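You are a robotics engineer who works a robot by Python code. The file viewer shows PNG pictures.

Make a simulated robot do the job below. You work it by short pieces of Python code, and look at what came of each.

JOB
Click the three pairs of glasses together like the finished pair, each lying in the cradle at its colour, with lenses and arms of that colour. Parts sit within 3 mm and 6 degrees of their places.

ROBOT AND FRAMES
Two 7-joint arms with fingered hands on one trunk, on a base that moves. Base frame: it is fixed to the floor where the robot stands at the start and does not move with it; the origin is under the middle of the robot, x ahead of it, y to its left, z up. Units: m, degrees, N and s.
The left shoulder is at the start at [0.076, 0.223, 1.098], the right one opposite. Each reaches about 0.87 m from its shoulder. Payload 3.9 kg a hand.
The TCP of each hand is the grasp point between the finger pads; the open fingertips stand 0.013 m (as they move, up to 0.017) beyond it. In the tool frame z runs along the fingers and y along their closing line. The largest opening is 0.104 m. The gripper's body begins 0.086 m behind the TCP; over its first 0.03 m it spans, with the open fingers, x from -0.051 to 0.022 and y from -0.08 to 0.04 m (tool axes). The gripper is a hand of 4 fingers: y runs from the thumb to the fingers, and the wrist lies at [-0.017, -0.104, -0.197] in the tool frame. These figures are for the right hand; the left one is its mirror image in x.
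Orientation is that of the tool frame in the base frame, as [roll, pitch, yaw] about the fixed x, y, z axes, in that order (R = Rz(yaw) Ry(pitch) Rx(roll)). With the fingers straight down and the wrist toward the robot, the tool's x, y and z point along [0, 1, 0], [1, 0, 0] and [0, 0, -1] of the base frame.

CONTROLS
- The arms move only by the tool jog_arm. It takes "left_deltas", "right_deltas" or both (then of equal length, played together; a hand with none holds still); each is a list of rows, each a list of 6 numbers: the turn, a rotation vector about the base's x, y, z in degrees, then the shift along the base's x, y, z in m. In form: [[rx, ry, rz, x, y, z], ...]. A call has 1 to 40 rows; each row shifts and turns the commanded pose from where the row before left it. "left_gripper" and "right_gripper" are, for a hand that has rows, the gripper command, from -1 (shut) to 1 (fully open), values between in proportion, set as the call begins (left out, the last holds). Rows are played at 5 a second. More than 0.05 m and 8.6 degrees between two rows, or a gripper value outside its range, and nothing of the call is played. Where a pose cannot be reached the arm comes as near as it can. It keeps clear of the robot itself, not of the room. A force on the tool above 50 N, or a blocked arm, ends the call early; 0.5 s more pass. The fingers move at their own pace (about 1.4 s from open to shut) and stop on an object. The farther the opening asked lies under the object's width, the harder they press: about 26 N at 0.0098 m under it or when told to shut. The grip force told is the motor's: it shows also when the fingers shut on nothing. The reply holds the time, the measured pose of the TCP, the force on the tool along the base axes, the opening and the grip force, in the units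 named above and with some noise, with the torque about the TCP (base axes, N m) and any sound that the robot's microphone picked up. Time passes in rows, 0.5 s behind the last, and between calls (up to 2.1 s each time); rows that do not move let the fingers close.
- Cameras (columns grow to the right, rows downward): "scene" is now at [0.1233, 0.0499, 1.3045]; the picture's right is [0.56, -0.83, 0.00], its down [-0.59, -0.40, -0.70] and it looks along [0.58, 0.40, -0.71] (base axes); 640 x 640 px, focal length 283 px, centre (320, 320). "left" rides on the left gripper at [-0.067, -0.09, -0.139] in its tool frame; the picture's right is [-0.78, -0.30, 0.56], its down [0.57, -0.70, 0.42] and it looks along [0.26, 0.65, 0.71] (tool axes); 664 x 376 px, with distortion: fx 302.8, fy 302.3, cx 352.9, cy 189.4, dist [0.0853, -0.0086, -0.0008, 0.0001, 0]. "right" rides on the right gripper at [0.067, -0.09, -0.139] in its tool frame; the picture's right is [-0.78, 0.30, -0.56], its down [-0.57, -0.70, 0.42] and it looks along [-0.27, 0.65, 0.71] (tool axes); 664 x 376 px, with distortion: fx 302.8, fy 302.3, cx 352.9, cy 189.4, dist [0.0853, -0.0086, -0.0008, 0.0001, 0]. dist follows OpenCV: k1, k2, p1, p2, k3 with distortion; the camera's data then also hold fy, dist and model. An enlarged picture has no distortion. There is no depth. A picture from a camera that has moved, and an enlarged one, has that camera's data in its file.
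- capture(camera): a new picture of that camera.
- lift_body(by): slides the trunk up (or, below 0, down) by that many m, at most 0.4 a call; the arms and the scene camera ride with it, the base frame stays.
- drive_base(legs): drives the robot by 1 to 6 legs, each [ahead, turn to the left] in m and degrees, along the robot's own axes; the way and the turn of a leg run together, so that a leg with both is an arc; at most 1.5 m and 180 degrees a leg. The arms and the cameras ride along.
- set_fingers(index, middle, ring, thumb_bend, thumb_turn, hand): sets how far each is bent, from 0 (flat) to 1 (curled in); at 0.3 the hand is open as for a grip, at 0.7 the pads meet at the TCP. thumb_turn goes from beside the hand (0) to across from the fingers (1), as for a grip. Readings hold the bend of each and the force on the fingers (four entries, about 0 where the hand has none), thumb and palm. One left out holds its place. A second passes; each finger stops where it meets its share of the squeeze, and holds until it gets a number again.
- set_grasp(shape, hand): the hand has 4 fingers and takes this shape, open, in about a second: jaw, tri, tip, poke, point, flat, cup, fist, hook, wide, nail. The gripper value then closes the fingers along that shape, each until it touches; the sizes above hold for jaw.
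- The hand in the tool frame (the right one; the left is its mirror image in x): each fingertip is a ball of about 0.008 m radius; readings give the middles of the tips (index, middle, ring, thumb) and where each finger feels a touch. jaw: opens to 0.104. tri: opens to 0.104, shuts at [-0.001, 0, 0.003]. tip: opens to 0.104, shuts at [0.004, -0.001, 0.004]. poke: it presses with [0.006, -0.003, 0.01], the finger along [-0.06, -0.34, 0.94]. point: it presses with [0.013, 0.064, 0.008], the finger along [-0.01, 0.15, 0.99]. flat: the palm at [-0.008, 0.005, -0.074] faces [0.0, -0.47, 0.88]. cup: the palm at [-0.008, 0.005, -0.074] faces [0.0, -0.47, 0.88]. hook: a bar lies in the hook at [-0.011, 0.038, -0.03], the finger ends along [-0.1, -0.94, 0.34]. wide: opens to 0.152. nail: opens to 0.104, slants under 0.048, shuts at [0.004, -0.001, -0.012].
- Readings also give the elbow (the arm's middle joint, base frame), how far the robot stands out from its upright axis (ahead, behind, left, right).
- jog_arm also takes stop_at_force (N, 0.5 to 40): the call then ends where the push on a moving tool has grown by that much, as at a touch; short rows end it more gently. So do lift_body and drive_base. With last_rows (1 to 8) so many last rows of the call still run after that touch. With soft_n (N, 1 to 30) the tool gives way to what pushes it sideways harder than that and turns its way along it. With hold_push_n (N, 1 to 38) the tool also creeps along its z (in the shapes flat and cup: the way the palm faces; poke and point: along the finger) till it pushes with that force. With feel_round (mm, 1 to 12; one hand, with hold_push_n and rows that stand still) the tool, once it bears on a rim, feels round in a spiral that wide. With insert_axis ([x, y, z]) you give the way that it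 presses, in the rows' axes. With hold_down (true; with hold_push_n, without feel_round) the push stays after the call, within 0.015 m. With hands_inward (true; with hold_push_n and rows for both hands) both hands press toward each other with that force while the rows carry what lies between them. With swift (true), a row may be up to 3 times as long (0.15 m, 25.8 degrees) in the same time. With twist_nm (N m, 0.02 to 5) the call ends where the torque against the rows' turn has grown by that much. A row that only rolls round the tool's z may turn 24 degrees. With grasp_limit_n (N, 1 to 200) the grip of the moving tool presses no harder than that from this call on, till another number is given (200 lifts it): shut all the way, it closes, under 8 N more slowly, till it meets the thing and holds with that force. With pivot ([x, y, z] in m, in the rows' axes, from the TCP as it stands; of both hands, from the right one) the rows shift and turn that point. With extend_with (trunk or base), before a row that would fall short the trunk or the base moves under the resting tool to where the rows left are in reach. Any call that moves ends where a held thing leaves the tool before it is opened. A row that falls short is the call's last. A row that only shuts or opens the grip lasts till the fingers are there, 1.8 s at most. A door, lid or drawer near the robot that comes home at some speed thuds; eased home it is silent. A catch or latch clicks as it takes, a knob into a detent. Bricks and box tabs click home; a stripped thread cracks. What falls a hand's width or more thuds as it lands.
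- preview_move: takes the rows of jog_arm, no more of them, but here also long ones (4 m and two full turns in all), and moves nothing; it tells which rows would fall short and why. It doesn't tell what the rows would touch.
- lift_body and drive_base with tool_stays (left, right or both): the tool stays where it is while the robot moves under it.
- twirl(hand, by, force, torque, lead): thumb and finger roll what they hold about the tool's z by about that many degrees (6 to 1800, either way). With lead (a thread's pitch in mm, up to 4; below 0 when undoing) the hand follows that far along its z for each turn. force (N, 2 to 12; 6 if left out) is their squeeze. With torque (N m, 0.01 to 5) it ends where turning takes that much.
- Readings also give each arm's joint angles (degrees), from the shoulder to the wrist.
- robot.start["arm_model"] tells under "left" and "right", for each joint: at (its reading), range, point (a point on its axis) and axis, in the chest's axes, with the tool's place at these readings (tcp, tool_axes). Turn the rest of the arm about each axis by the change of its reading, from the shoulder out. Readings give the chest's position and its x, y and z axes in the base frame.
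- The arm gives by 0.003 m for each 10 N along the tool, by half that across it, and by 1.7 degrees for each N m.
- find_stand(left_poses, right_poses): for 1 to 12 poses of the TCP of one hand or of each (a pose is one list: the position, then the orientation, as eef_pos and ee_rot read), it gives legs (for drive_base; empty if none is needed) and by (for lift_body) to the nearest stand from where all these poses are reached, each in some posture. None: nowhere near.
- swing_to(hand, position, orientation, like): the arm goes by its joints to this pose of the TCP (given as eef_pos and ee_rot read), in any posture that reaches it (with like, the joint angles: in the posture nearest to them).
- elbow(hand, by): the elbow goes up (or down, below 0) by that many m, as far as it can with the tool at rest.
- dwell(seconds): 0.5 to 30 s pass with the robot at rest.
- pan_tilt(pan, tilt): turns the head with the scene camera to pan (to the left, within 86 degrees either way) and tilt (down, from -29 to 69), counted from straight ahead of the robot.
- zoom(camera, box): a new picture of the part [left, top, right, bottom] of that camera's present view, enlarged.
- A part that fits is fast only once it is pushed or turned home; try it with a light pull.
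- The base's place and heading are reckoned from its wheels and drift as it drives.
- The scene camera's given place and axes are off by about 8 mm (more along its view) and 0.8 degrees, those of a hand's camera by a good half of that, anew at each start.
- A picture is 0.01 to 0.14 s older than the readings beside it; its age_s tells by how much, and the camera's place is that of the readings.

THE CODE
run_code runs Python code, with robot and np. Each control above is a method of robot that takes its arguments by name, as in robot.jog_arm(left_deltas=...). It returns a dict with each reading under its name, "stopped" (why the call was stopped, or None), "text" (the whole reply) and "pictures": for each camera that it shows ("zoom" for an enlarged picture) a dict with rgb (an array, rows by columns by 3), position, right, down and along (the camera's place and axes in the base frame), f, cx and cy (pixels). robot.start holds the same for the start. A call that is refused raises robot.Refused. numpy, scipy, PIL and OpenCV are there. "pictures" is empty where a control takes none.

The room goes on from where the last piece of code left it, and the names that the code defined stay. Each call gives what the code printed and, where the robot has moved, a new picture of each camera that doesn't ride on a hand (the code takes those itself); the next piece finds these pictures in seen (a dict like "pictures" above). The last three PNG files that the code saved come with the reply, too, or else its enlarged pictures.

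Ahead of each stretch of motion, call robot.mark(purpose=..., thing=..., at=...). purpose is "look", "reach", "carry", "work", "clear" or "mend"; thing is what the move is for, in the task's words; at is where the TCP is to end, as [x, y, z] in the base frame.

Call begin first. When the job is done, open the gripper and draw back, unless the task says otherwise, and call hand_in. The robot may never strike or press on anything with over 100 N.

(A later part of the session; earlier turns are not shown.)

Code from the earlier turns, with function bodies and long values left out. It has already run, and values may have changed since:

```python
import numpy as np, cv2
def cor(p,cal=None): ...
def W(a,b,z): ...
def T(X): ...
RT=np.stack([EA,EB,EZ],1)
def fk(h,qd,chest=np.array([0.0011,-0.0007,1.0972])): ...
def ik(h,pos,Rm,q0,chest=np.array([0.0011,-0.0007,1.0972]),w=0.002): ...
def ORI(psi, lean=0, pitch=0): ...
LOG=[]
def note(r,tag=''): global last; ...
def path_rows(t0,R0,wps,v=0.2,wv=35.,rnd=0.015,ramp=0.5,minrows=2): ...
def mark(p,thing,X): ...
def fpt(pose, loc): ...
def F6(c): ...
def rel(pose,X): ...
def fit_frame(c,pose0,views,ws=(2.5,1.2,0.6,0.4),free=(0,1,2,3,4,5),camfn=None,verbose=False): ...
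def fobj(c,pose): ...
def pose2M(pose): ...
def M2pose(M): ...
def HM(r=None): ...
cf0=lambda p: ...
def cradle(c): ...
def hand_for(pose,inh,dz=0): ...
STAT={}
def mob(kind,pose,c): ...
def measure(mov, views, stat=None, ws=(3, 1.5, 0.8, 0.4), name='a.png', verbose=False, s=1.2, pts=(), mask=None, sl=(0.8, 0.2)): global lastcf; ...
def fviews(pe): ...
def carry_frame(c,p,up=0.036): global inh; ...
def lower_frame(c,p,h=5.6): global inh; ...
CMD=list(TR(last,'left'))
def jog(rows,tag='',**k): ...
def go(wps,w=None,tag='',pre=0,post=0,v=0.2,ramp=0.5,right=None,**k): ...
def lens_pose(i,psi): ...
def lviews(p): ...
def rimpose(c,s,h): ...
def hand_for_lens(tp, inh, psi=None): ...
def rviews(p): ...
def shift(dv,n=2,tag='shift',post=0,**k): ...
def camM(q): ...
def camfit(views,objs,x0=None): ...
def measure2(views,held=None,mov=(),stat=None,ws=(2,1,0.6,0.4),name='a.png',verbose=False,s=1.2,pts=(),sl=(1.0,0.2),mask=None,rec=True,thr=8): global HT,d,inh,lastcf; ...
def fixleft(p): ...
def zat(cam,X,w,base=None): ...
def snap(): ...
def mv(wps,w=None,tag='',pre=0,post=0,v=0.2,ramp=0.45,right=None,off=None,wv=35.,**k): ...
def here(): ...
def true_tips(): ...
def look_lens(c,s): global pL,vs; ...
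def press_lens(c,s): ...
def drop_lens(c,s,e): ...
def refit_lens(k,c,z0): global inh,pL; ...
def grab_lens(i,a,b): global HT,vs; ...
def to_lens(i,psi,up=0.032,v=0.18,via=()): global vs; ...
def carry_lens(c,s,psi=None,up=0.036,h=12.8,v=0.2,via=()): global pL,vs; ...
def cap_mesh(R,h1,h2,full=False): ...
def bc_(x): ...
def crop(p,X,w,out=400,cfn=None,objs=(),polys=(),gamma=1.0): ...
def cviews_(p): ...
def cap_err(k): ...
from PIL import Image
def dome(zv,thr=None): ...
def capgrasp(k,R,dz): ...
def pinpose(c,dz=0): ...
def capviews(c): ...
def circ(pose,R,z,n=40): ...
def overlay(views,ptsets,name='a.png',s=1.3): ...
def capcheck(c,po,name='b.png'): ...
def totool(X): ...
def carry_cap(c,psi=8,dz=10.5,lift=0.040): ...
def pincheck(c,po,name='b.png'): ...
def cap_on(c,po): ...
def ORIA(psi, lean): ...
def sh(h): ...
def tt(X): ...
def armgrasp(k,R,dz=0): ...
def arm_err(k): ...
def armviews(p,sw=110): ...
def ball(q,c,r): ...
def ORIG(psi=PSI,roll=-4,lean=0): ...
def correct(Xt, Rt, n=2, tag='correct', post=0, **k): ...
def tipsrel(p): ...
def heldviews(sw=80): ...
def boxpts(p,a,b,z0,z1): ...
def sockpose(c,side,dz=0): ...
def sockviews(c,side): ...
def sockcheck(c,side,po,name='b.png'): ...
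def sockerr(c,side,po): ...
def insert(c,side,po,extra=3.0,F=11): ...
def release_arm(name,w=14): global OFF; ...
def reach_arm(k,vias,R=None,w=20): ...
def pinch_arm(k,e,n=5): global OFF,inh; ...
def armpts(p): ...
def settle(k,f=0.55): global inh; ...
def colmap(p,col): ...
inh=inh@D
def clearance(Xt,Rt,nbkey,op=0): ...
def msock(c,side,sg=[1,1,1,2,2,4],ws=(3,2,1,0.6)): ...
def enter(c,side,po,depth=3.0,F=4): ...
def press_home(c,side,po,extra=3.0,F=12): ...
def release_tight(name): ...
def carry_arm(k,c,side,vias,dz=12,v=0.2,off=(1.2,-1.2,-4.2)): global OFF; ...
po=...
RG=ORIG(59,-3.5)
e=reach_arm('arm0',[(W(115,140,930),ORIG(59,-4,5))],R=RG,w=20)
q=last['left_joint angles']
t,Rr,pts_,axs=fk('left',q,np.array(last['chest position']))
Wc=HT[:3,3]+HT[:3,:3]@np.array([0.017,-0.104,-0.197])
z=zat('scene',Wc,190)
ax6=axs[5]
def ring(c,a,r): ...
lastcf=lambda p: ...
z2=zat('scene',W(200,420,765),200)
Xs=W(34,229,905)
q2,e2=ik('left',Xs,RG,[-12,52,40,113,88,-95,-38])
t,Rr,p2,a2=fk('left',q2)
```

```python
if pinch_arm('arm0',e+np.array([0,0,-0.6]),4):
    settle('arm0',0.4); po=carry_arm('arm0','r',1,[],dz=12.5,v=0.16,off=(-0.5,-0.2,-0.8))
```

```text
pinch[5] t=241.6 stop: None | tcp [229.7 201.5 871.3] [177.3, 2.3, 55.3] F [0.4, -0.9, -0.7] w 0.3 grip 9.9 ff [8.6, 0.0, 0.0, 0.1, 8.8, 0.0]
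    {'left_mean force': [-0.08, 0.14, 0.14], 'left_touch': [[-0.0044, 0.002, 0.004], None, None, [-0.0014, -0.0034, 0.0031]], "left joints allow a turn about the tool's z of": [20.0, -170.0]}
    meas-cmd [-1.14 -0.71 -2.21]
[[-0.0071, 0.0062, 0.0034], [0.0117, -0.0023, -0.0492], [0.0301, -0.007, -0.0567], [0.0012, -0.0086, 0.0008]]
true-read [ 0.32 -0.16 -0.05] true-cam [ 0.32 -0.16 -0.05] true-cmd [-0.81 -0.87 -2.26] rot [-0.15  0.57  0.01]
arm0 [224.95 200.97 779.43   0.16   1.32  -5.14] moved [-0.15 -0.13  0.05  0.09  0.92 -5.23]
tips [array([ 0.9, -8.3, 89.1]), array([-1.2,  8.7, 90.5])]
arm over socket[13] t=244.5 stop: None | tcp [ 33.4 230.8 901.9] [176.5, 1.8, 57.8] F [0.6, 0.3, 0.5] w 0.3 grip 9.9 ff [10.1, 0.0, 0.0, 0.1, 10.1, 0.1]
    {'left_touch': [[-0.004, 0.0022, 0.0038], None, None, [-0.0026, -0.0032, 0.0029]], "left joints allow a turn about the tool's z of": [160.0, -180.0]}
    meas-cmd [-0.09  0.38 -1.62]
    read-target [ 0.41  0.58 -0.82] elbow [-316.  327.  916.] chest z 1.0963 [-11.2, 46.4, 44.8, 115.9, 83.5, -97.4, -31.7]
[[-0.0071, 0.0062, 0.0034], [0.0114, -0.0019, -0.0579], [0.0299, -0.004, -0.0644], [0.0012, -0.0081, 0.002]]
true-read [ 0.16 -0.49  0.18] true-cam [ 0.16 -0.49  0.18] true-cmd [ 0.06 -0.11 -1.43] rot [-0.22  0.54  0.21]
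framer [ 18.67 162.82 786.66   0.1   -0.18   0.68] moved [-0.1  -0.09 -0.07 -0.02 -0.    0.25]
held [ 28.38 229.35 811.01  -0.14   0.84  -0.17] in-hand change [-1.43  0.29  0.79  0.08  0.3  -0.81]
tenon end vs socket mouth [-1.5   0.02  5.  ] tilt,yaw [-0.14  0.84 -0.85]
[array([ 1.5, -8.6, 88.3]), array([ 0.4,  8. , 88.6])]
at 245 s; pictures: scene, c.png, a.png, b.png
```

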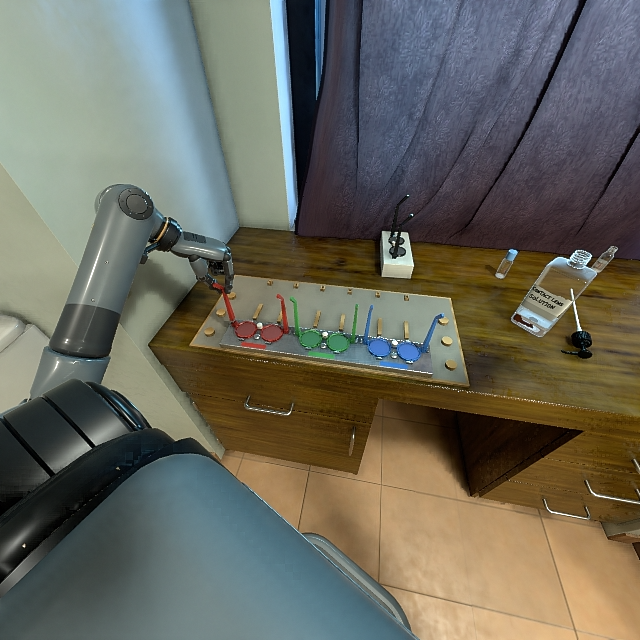

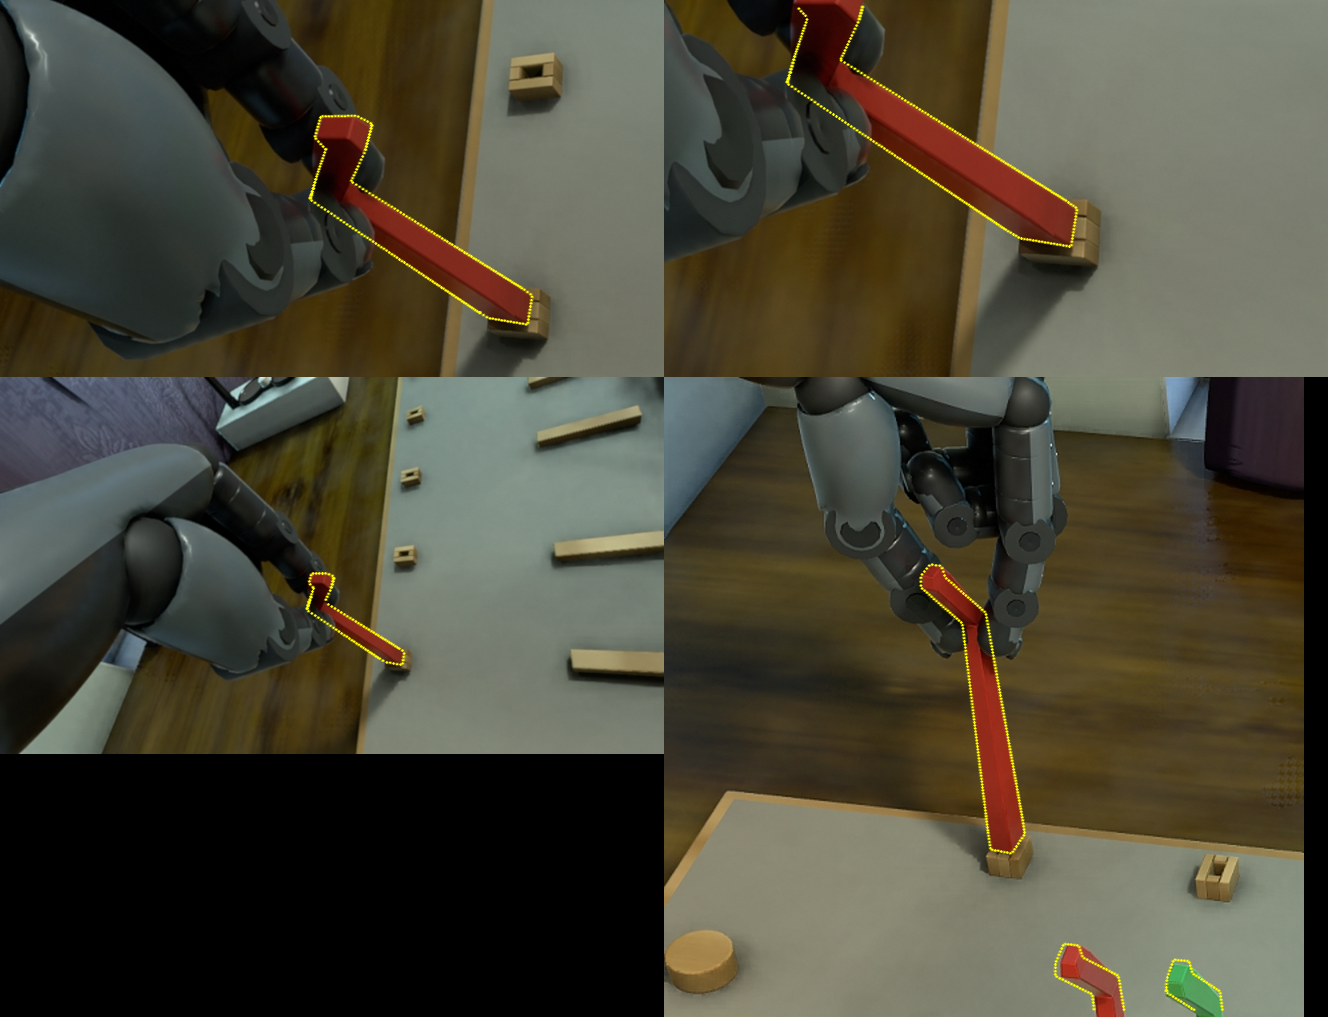

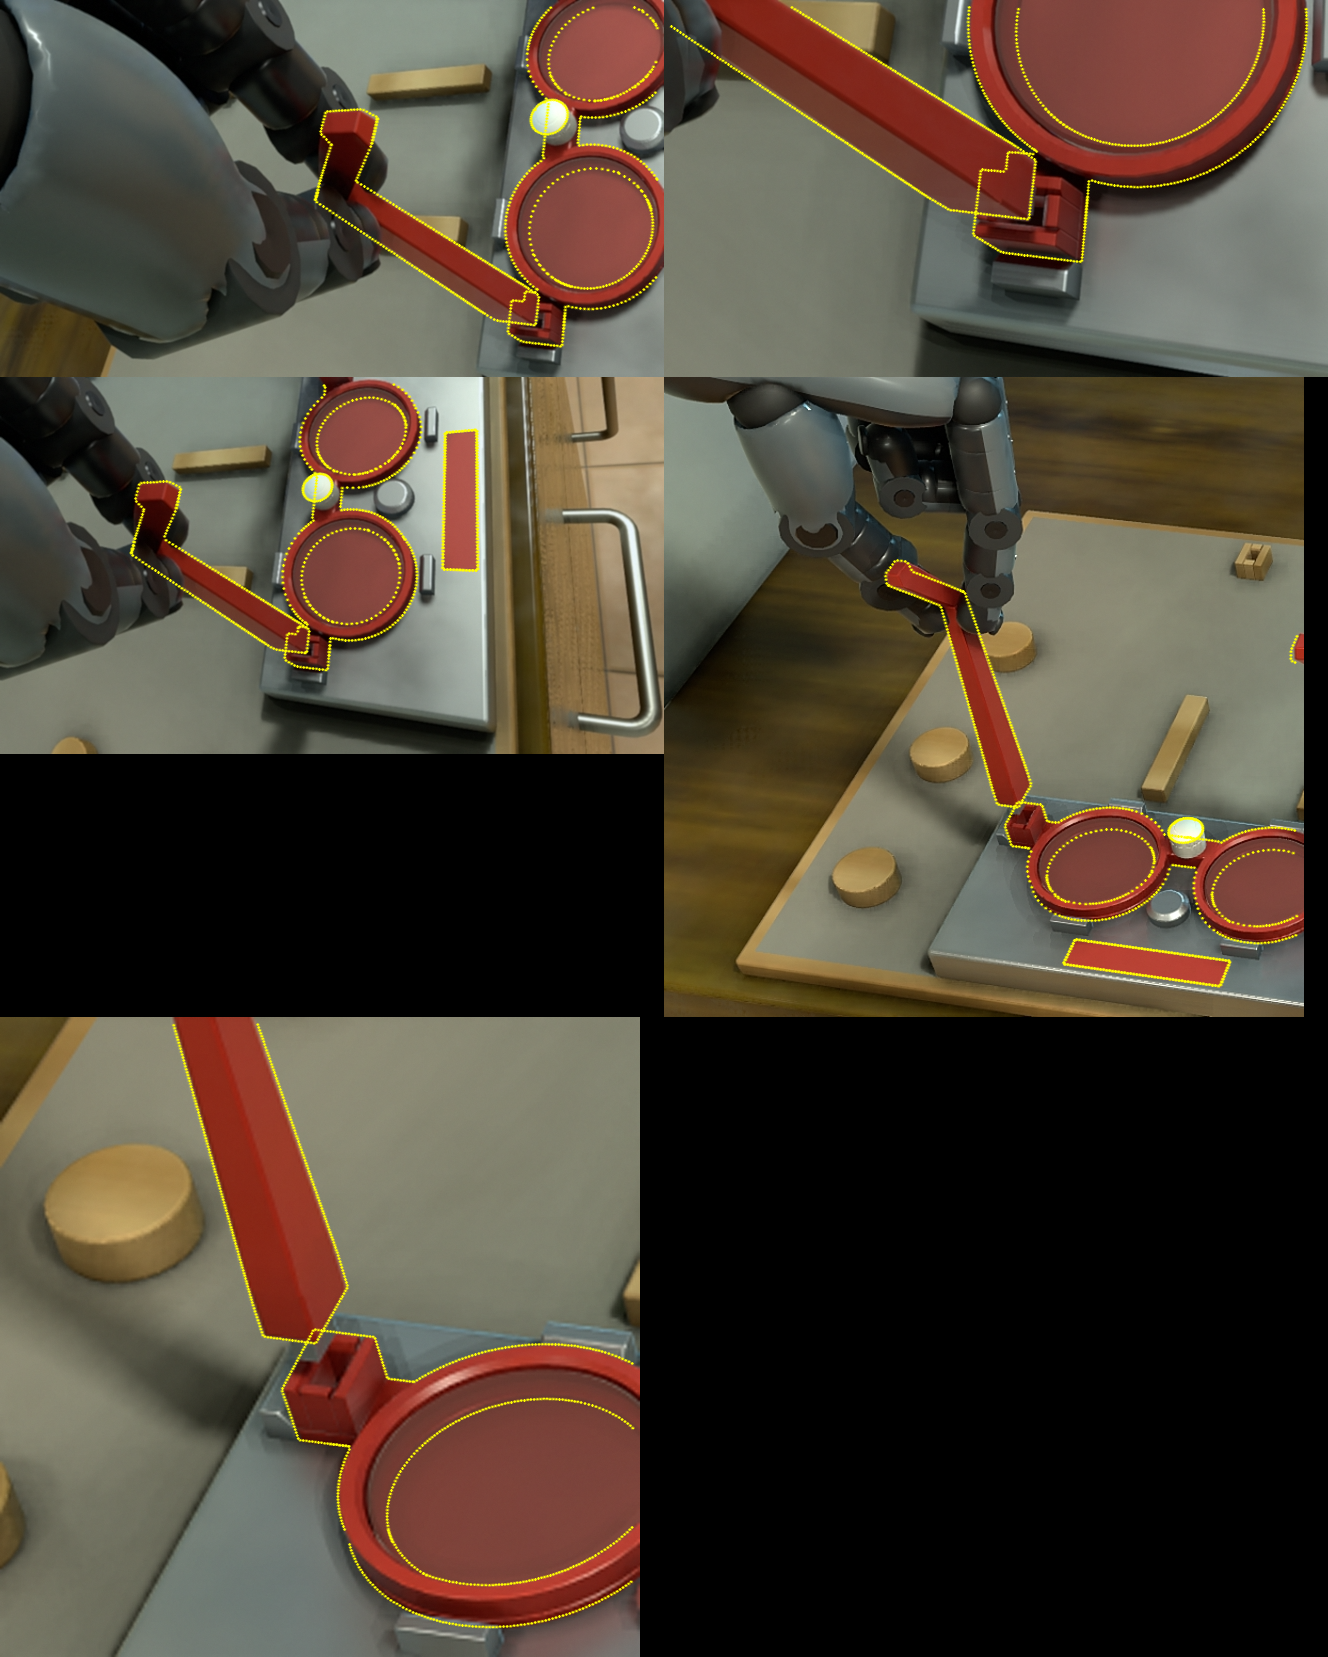

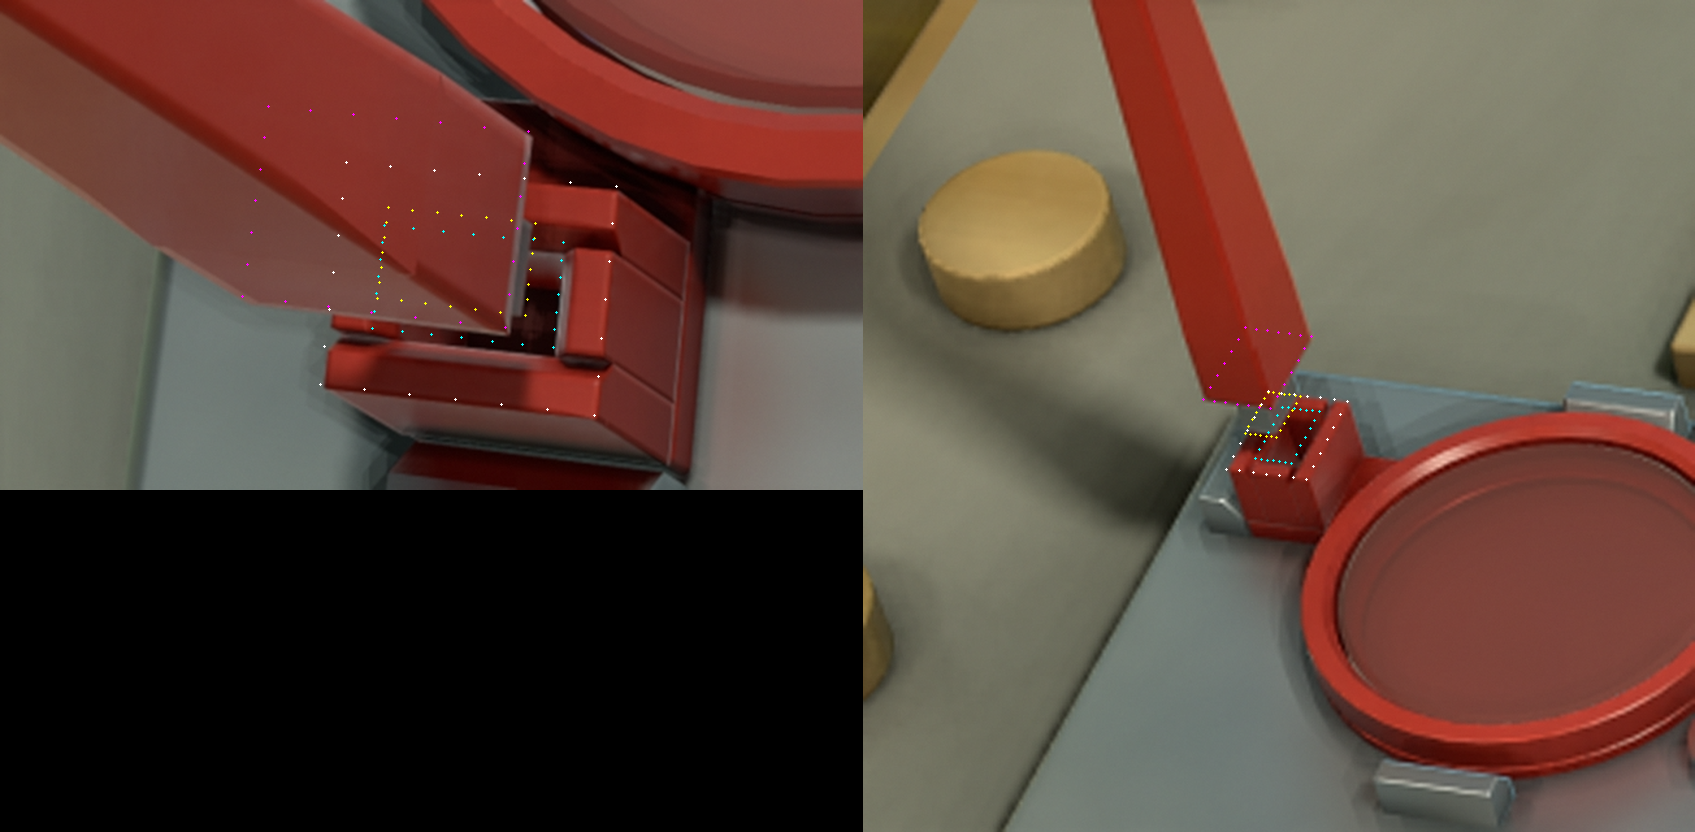

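```python
po=enter('r',1,po)
e=rel(sockpose('r',1),fpt(po,[0,0,-7.8]))
if not last['stopped'] and e[2]<-1 and abs(e[0])<1.3 and abs(e[1])<1: po=press_home('r',1,po)
```

```text
correct [ 0.   -0.2  -2.73] [ 0.15 -0.84  0.85]
enter[5] t=246.0 stop: None | tcp [ 33.4 230.3 895.2] [176.2, 1.1, 58.7] F [0.7, -0.2, -1.0] w 0.3 grip 10.3 ff [10.0, 0.0, 0.0, 0.0, 10.0, 0.1]
    {'left_touch': [[-0.0039, 0.0021, 0.0041], None, None, [-0.0017, -0.0027, 0.0021]], "left joints allow a turn about the tool's z of": [160.0, -110.0]}
    meas-cmd [-0.12  0.05 -0.39]
[[-0.0071, 0.0062, 0.0034], [0.0114, -0.0019, -0.0579], [0.0299, -0.004, -0.0644], [0.0012, -0.0081, 0.002]]
true-read [ 0.45 -0.66 -1.37] true-cam [ 0.45 -0.66 -1.37] true-cmd [ 0.33 -0.61 -1.75] rot [-0.14  0.65  0.17]
framer [ 18.69 162.82 786.61   0.09  -0.18   0.72] moved [ 0.02  0.   -0.05 -0.01 -0.    0.04]
held [ 29.82 228.98 802.8    0.05   0.07   0.83] in-hand change [-0.02  0.03  0.1  -0.04 -0.03  0.19]
tenon end vs socket mouth [ 0.06 -0.35 -3.15] tilt,yaw [0.05 0.07 0.11]
[array([ 1.5, -8.7, 88.2]), array([ 0.5,  7.9, 88.5])]
press[4] t=247.2 stop: None | tcp [ 33.2 230.2 889.1] [176.1, 0.9, 58.8] F [-0.6, 0.3, 4.8] w 0.3 grip 9.9 ff [11.3, 0.1, 0.0, 0.1, 11.7, 0.0]
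    {'left_touch': [[-0.0054, 0.0017, 0.0045], None, None, [-0.0028, -0.0024, 0.0029]], "left joints allow a turn about the tool's z of": [160.0, -110.0], 'heard': 'snap'}
    meas-cmd [-0.34  0.04  1.16]
[[-0.0071, 0.0062, 0.0034], [0.0114, -0.0019, -0.0579], [0.0299, -0.004, -0.0644], [0.0012, -0.0081, 0.002]]
true-read [ 0.11 -0.61 -0.01] true-cam [ 0.11 -0.61 -0.01] true-cmd [-0.23 -0.57  1.14] rot [-0.23  0.48  0.13]
framer [ 18.73 162.85 786.57   0.07  -0.18   0.78] moved [ 0.04  0.03 -0.04 -0.02  0.    0.05]
held [ 29.65 229.37 797.8    0.35   0.07   1.02] in-hand change [ 0.15  0.49 -0.24  0.39  0.16  0.22]
tenon end vs socket mouth [-0.08  0.03 -8.09] tilt,yaw [0.35 0.07 0.24]
[array([ 1.1, -8.6, 88.5]), array([ 0.1,  8. , 88.7])]
shoulder vs socket top [-0.07 -0.02 -0.29]
at 247 s; pictures: scene, a.png, b.png
```

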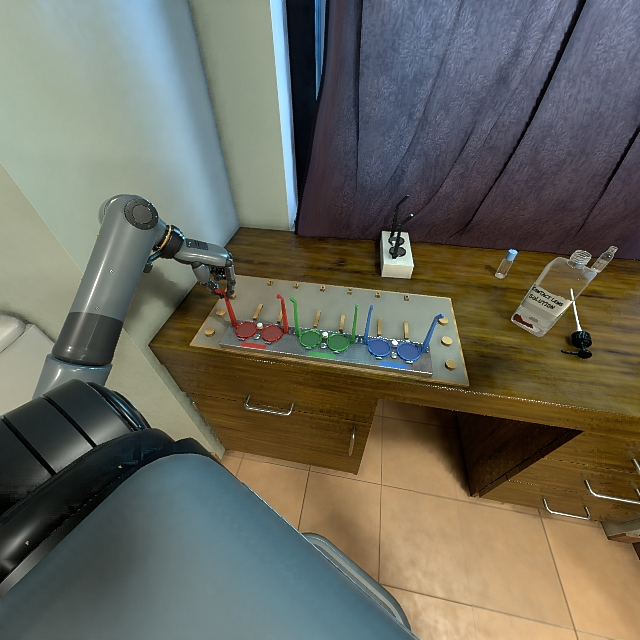

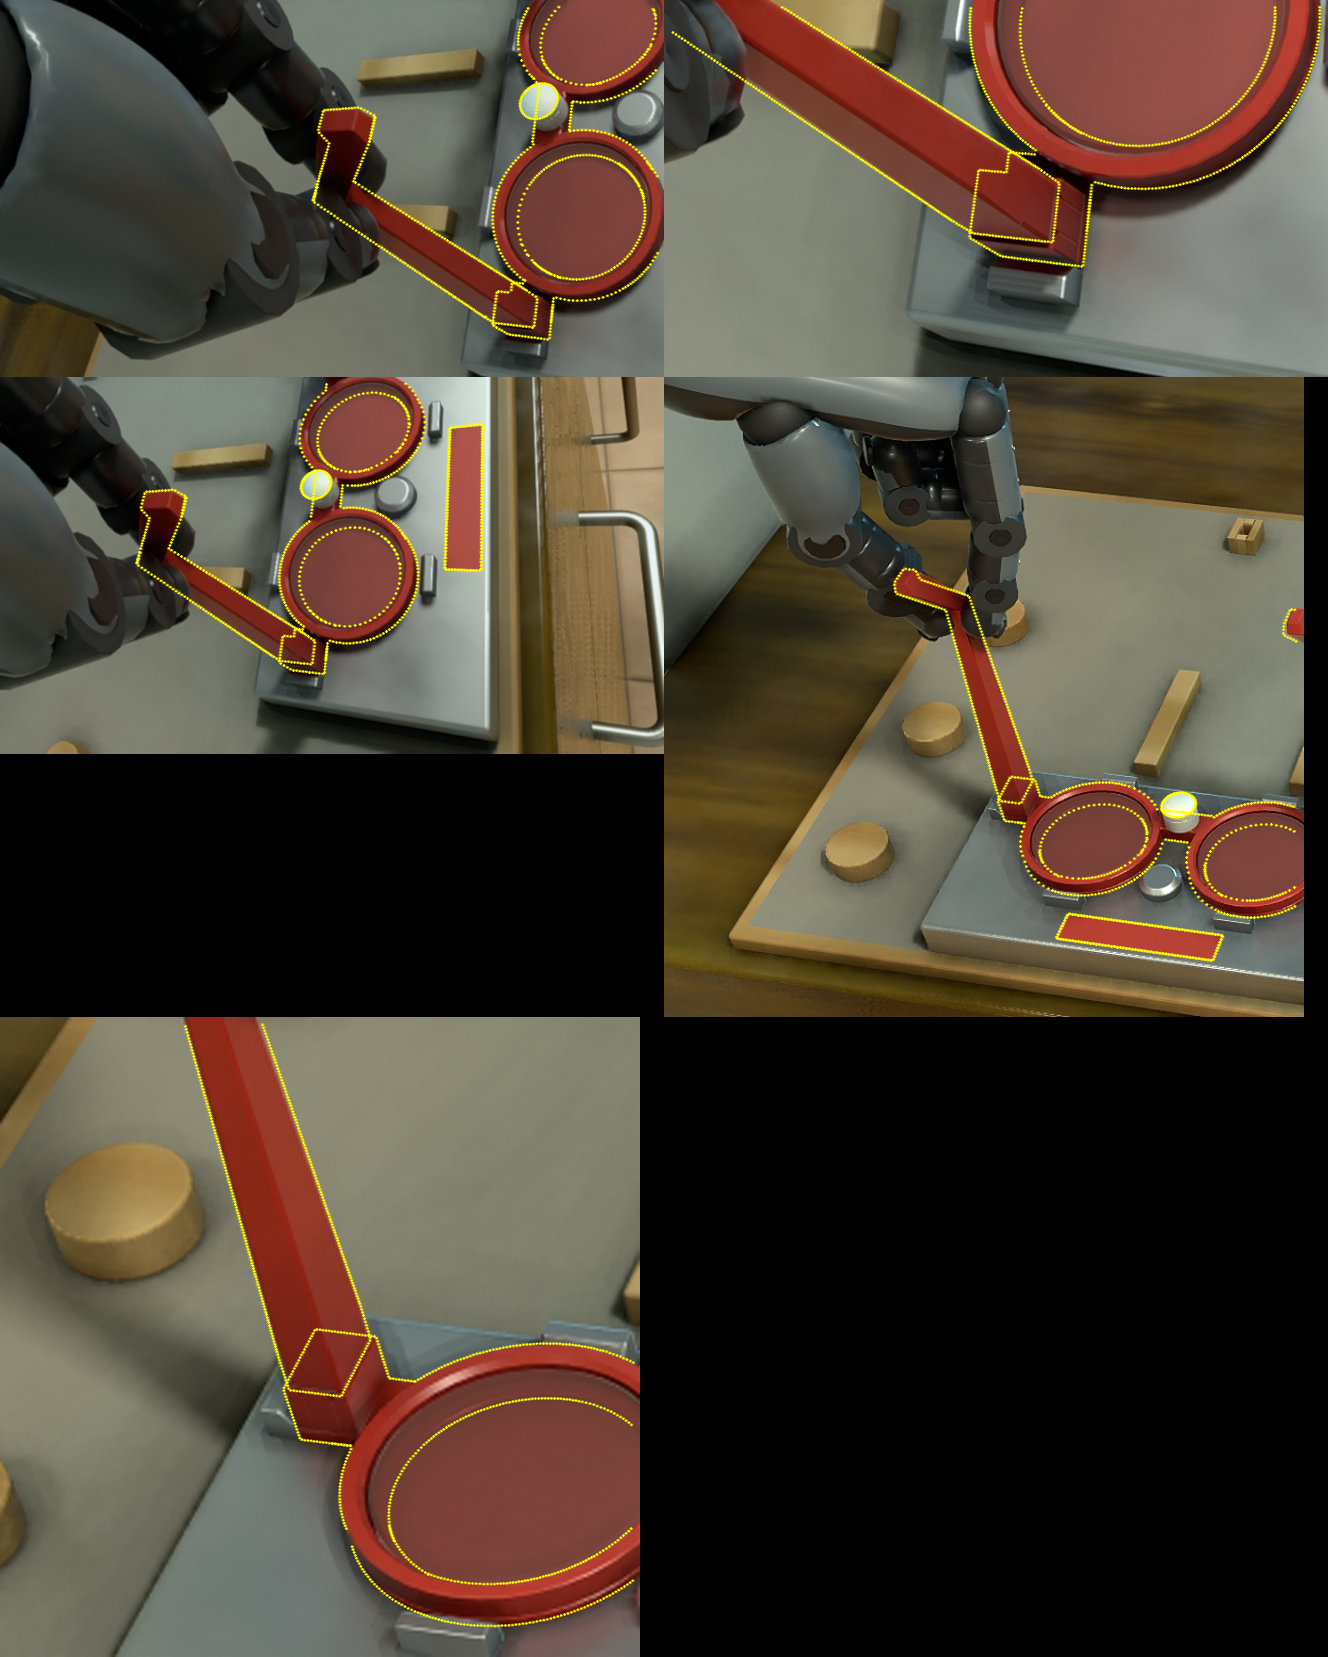

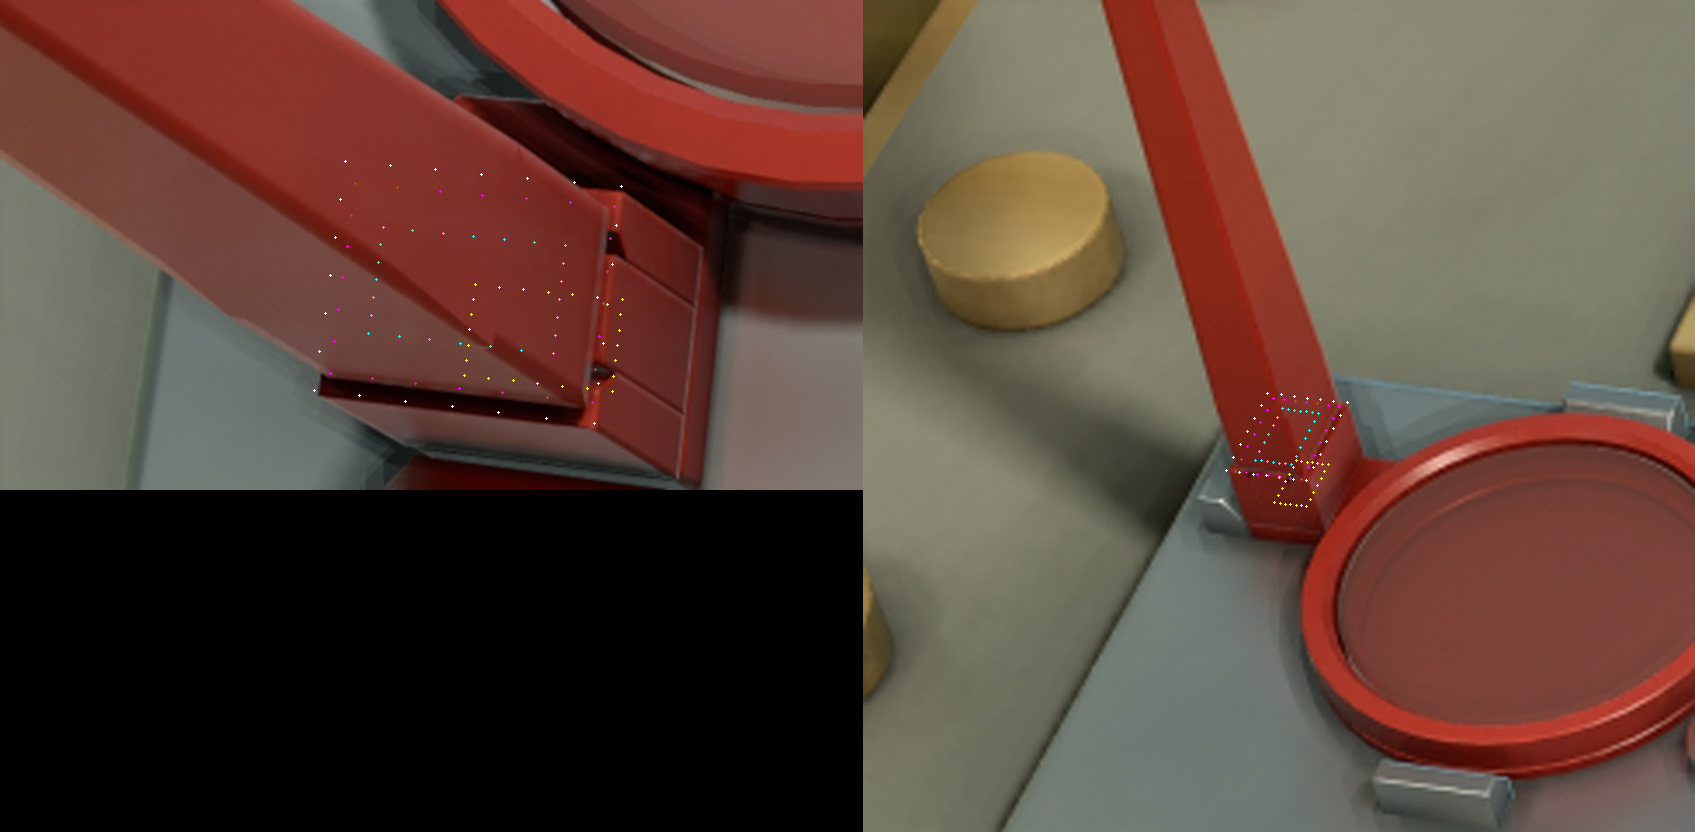

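```python
STAT['rL']=('arm',sockpose('r',1,0.5),'r')
Xe=W(50,205,1040); Re=ORI(45)
mark('clear','red arm',Xe)
OFF=np.array([0,-0.3,-1.0]); X0=CMD[0]+RT@OFF/1000+np.array([0,0,0.002]); o=RT@OFF/1000
rows=[[0,0,0,0,0,0.002],[0.]*6,[0.]*6]+path_rows(CMD[0]+np.array([0,0,0.002]),CMD[1],[(X0+RT@np.array([28,0,22])/1000-o,CMD[1],0.09),(W(60,222,975)-o,ORIG(55,-2)),(Xe-o,Re)],v=0.16,ramp=0.4)
print(robot.preview_move(left_deltas=rows)['text'][:200])
r=jog(rows,'draw back',left_gripper=1,grasp_limit_n=200)
snap()
keys=['framer','frameg','frameb','rL','rR','gL','gR','bL','bR','capr','capg','capb']
vs=[zat('left',W(20,160,830),330),zat('left',W(20,0,830),330)]+[zat('scene',fpt(STAT['frame'+c][1],[5,0,55]),130) for c in 'rgb']
mov=[(k,[0.7,0.7,0.3,0.3,0.3,0.7]) if k.startswith('frame') else (k,[0.7,0.7,1,1,1,0.01]) if k.startswith('cap') else (k,[0.7,0.7,1,1.5,1.5,3]) for k in keys]
measure2(vs,mov=mov,ws=(2,1,0.6),s=1.0,thr=6)
for c in 'rgb':
    print(c,'frame vs cradle',np.round(STAT['frame'+c][1]-np.array(cradle(c)),1),'cap',np.round(STAT['cap'+c][1]-pinpose(c),1)[:5])
    for s,n in ((1,'L'),(-1,'R')): print('   arm',n,np.round(STAT[c+n][1]-sockpose(c,s),1))
```

```text
every row is in reach
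left fingertips at the last pose, as now bent (base frame): [[0.426, 0.479, 1.036], [0.425, 0.498, 1.098], [0.43, 0.517, 1.105], [0.416, 0.491, 1.038]]
draw back[12] t=250.0 stop: None | tcp [  49.8  206.5 1041.5] [-179.9, 0.6, 69.6] F [0.3, 0.0, -0.2] w 92.8 grip 0.0 ff [0.0, 0.0, 0.0, 0.0, 0.0, 0.0]
    {"left joints allow a turn about the tool's z of": [80.0, -190.0]}
    meas-cmd [-0.21  1.21  0.5 ]
true-read [ 0.94 -0.85 -2.  ] true-cam [ 0.94 -0.85 -2.  ] true-cmd [ 0.73  0.35 -1.5 ] rot [-0.43  0.42  0.21]
framer [ 18.83 162.26 787.13   0.21  -0.4    1.12] moved [ 0.09 -0.59  0.56  0.14 -0.22  0.34]
frameg [ 17.06   0.87 787.67   0.19  -0.57   0.41] moved [ 0.09 -0.16  0.82  0.06 -0.37  0.16]
frameb [  19.11 -160.46  787.55    0.26   -0.46   -0.21] moved [ 0.44  0.07  0.71  0.3  -0.26  0.3 ]
rL [ 29.76 229.04 798.79   0.08   0.33   1.11] moved [ 0.04 -0.35  0.2   0.08  0.33  0.33]
rR [ 31.64  96.23 799.2    0.11   0.09   2.01] moved [ 0.48 -0.35  0.57  0.11  0.09  1.57]
gL [ 28.08  67.31 799.48   0.07   0.68  -0.76] moved [-0.64  0.11  0.59  0.24  0.26 -2.37]
gR [ 29.27 -64.82 799.8    0.18   0.35  -0.73] moved [ 0.12  0.53  0.86  0.18  0.35 -0.98]
bL [ 31.62 -94.59 799.03  -0.14   0.48  -1.35] moved [ 0.47 -0.36 -0.01 -0.14  0.48 -0.84]
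bR [  30.05 -226.58  799.58   -0.02    0.44    1.04] moved [ 0.25  0.39  0.31 -0.02  0.44  1.65]
capr [ 29.54 162.35 794.36  -0.23  -0.11   0.  ] moved [-0.14 -0.62  0.67 -0.23 -0.11  0.  ]
capg [ 28.08   1.12 794.7   -0.04  -0.87  -0.  ] moved [ 0.21  0.05  0.22 -0.35 -0.03 -0.  ]
capb [  29.93 -160.41  794.73   -0.26   -0.71   -0.  ] moved [ 0.32  0.19  0.63 -0.38 -0.33 -0.  ]
r frame vs cradle [ 0.8 -0.2  0.4  0.2 -0.4  0.9] cap [-0.3 -0.1  1.2 -0.2 -0.1]
   arm L [ 0.4  0.2 -0.1  0.1  0.3 -0. ]
   arm R [-0.3  0.2  0.8  0.1  0.1  0.9]
g frame vs cradle [-1.5  0.1  0.9  0.2 -0.6  0.2] cap [-0.   0.2  0.9 -0.  -0.9]
   arm L [-0.3 -0.   0.1  0.1  0.7 -1.2]
   arm R [-0.1  0.7  0.8  0.2  0.3 -1.1]
b frame vs cradle [ 0.   0.5  0.8  0.3 -0.5 -0.4] cap [-0.2  0.1  1.1 -0.3 -0.7]
   arm L [ 0.4 -0.4 -0.3 -0.1  0.5 -1.1]
   arm R [-0.7  0.4  0.8 -0.   0.4  1.2]
at 251 s; pictures: scene, a.png
```

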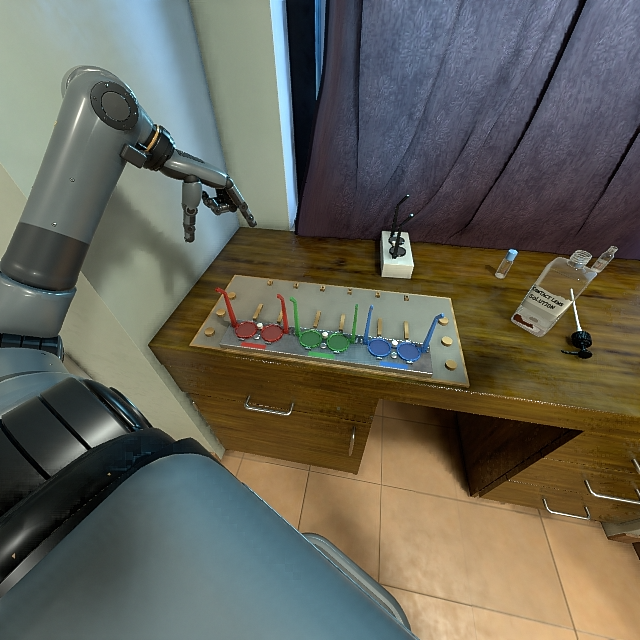

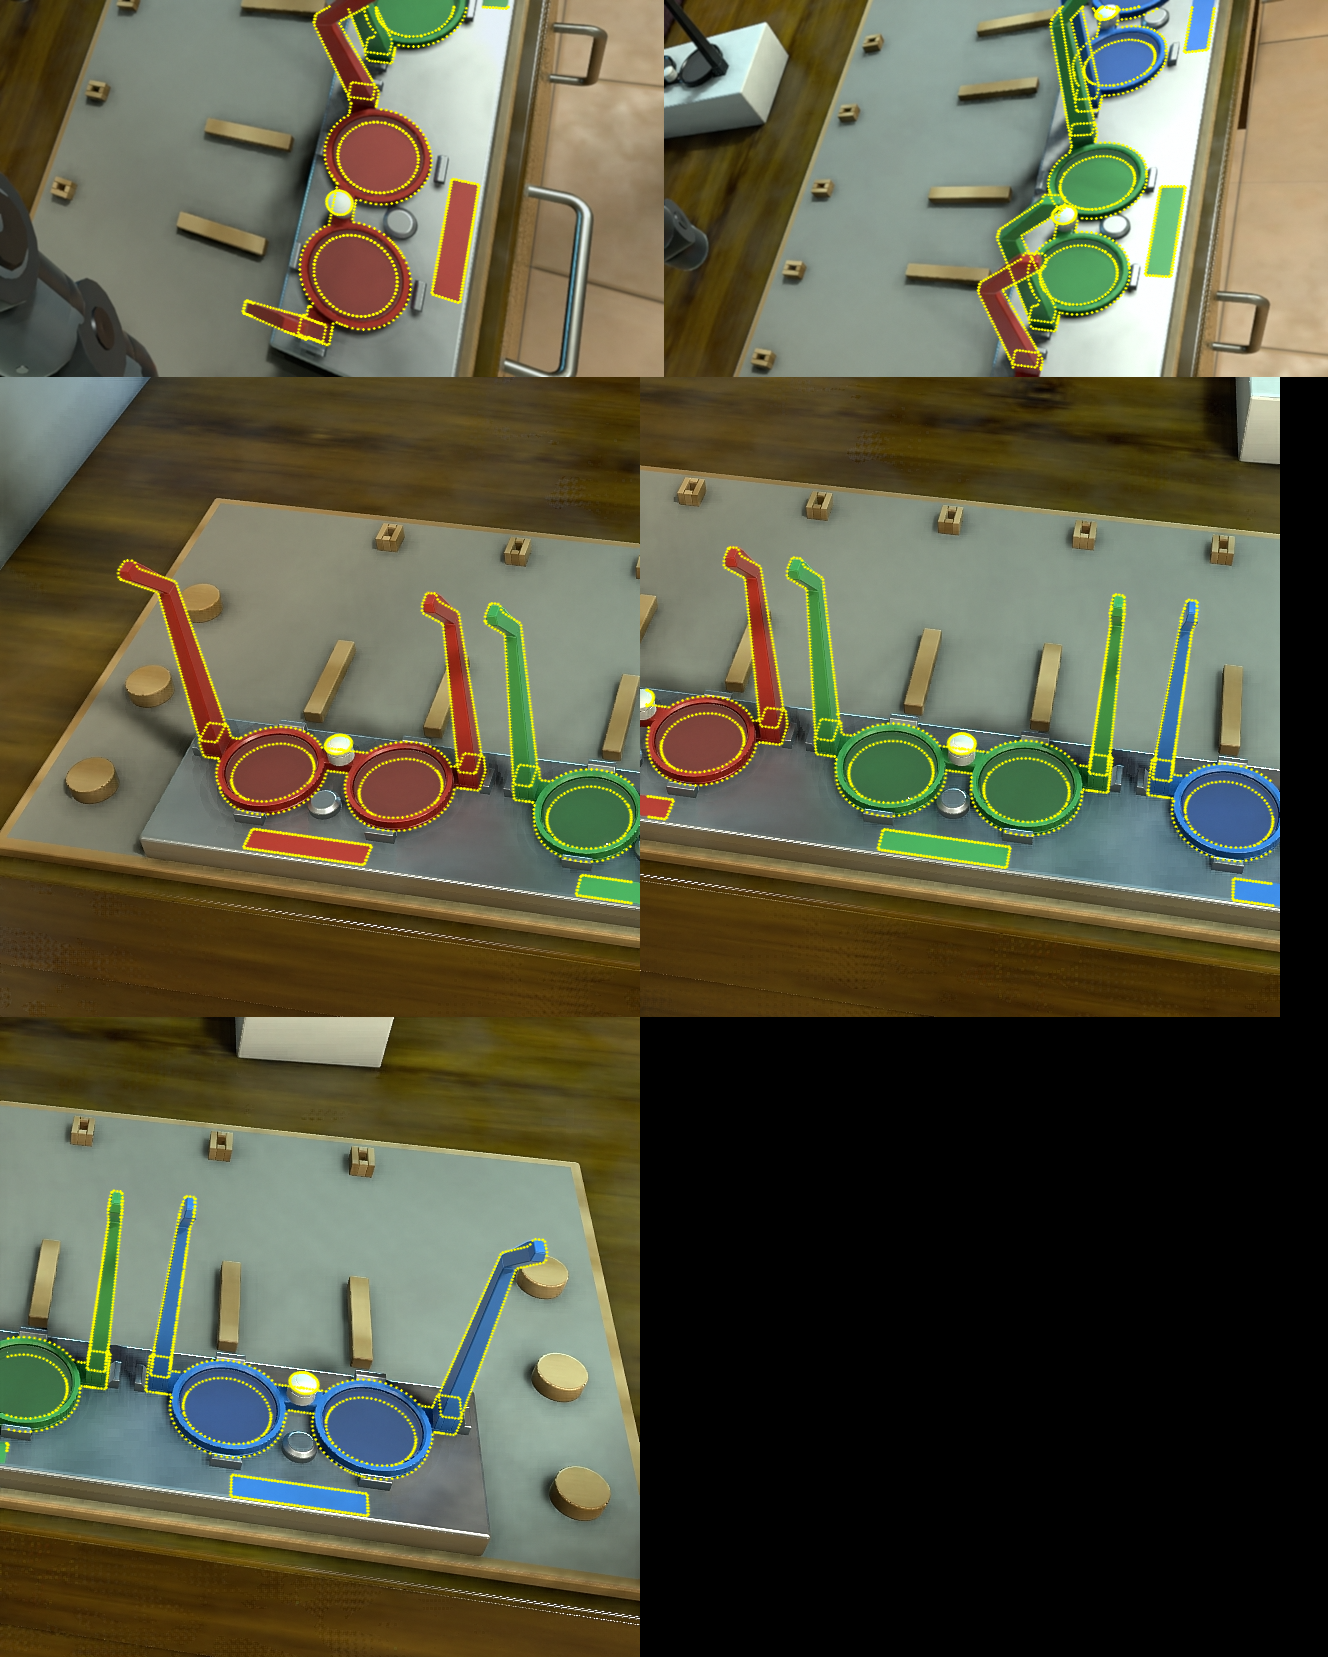

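```python
ims=[Image.fromarray(zat('scene',fpt(STAT['frame'+c][1],[5,0,10]),85)['rgb']) for c in 'rgb']
ims.append(Image.fromarray(robot.zoom(camera='scene',box=[350,185,450,285])['pictures']['zoom']['rgb']))
M=Image.new('RGB',(1280,1280)); [M.paste(im.resize((640,640)),(640*(i%2),640*(i//2))) for i,im in enumerate(ims)]; M.save('a.png')
a=robot.start['pictures']['scene']['rgb']; b=robot.capture(camera='scene')['pictures']['scene']['rgb']
Image.fromarray(np.hstack([a[170:420,130:640],b[170:420,130:640]])).resize((2040,500),Image.LANCZOS).save('b.png')
print([(l[0],l[1].get('heard')) for l in LOG if l[1].get('heard')])
```

```text
[('press[14]', 'snap'), ('press[9]', 'snap'), ('press[9]', 'snap'), ('press[9]', 'snap'), ('press[9]', 'snap'), ('press[9]', 'snap'), ('cap on[6]', 'snap'), ('cap on[6]', 'snap'), ('insert[8]', 'snap'), ('cap on[6]', 'snap'), ('insert[8]', 'snap'), ('insert[8]', 'snap'), ('press[4]', 'snap'), ('press[4]', 'snap'), ('press[4]', 'snap')]
at 254 s; pictures: a.png
```

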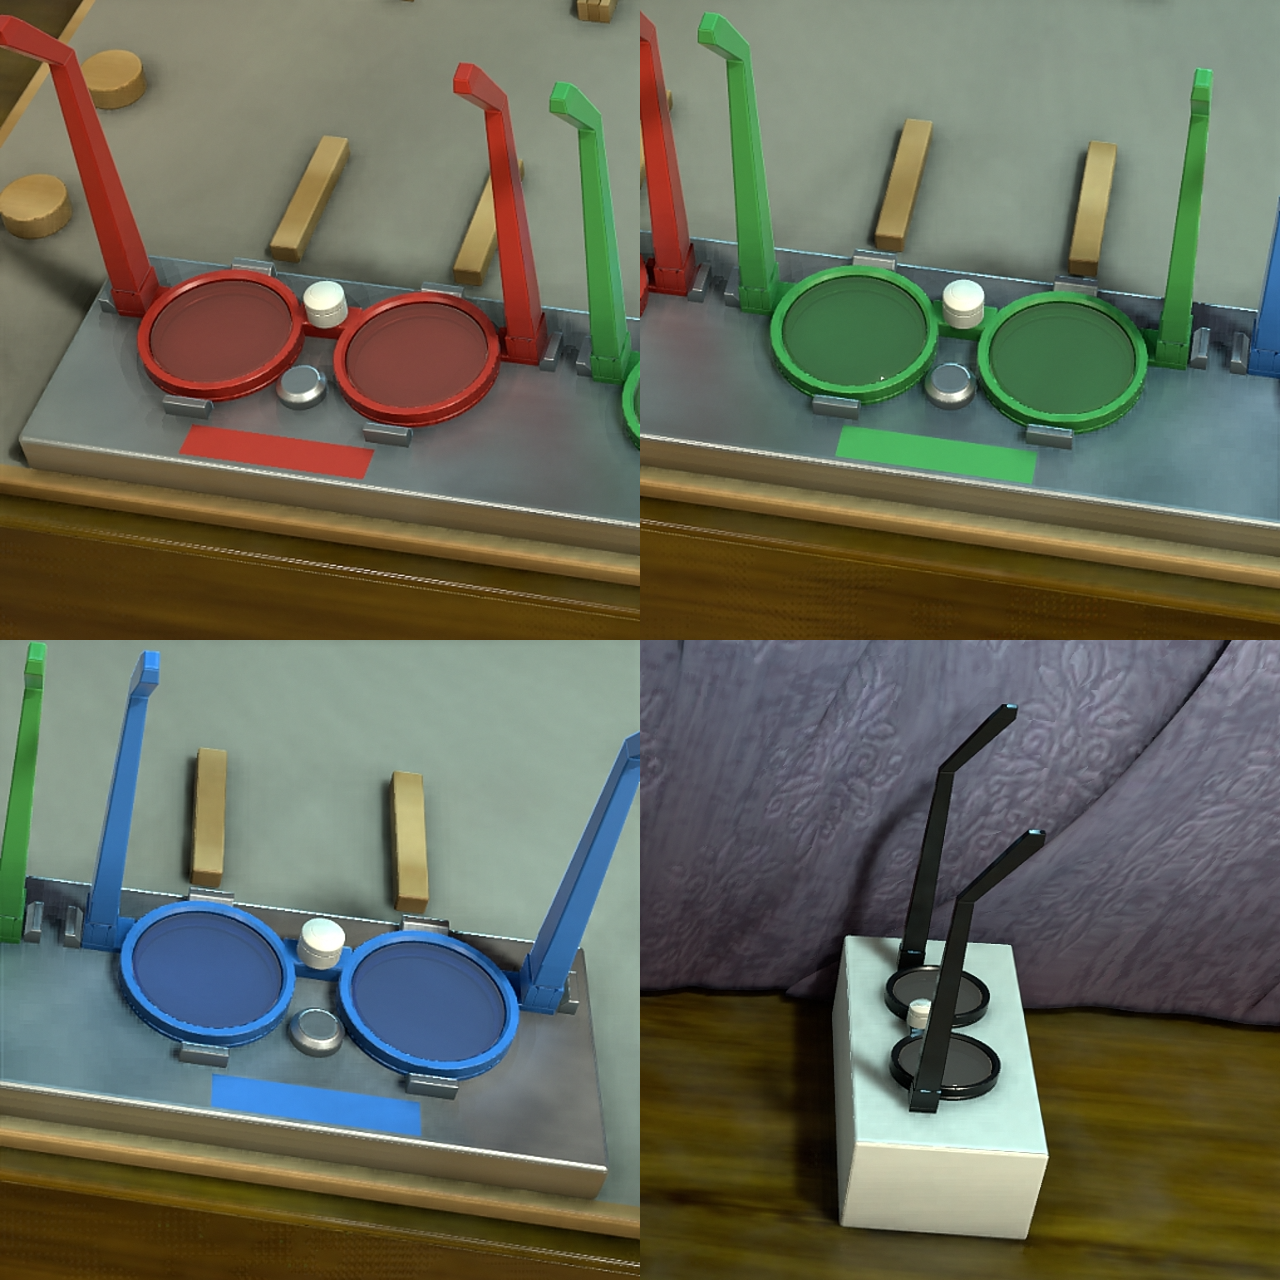

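```python
Image.fromarray(np.vstack([a[170:420,130:640],b[170:420,130:640]])).resize((1020,1000),Image.LANCZOS).save('desk.png')
```

```text
at 254 s; pictures: desk.png
```

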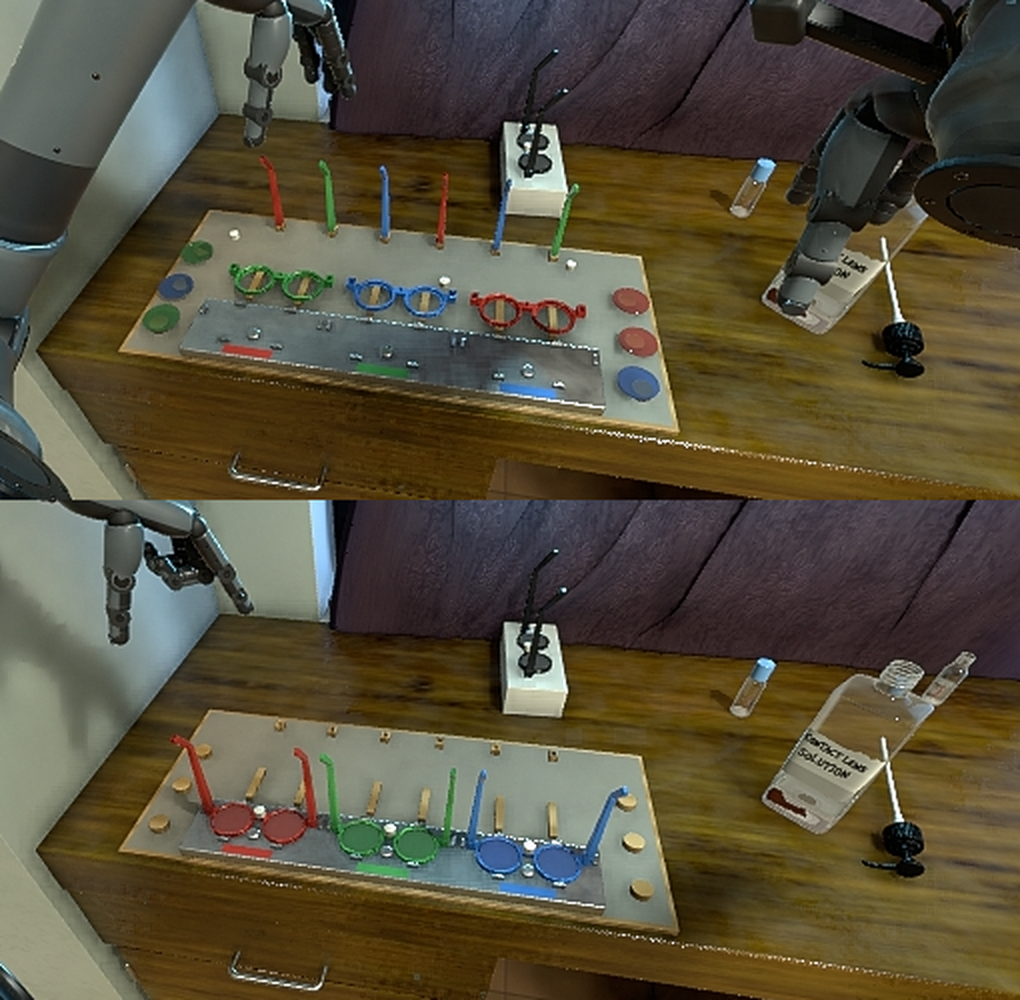

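Request:
hand_in()

```text
Handed in.
```

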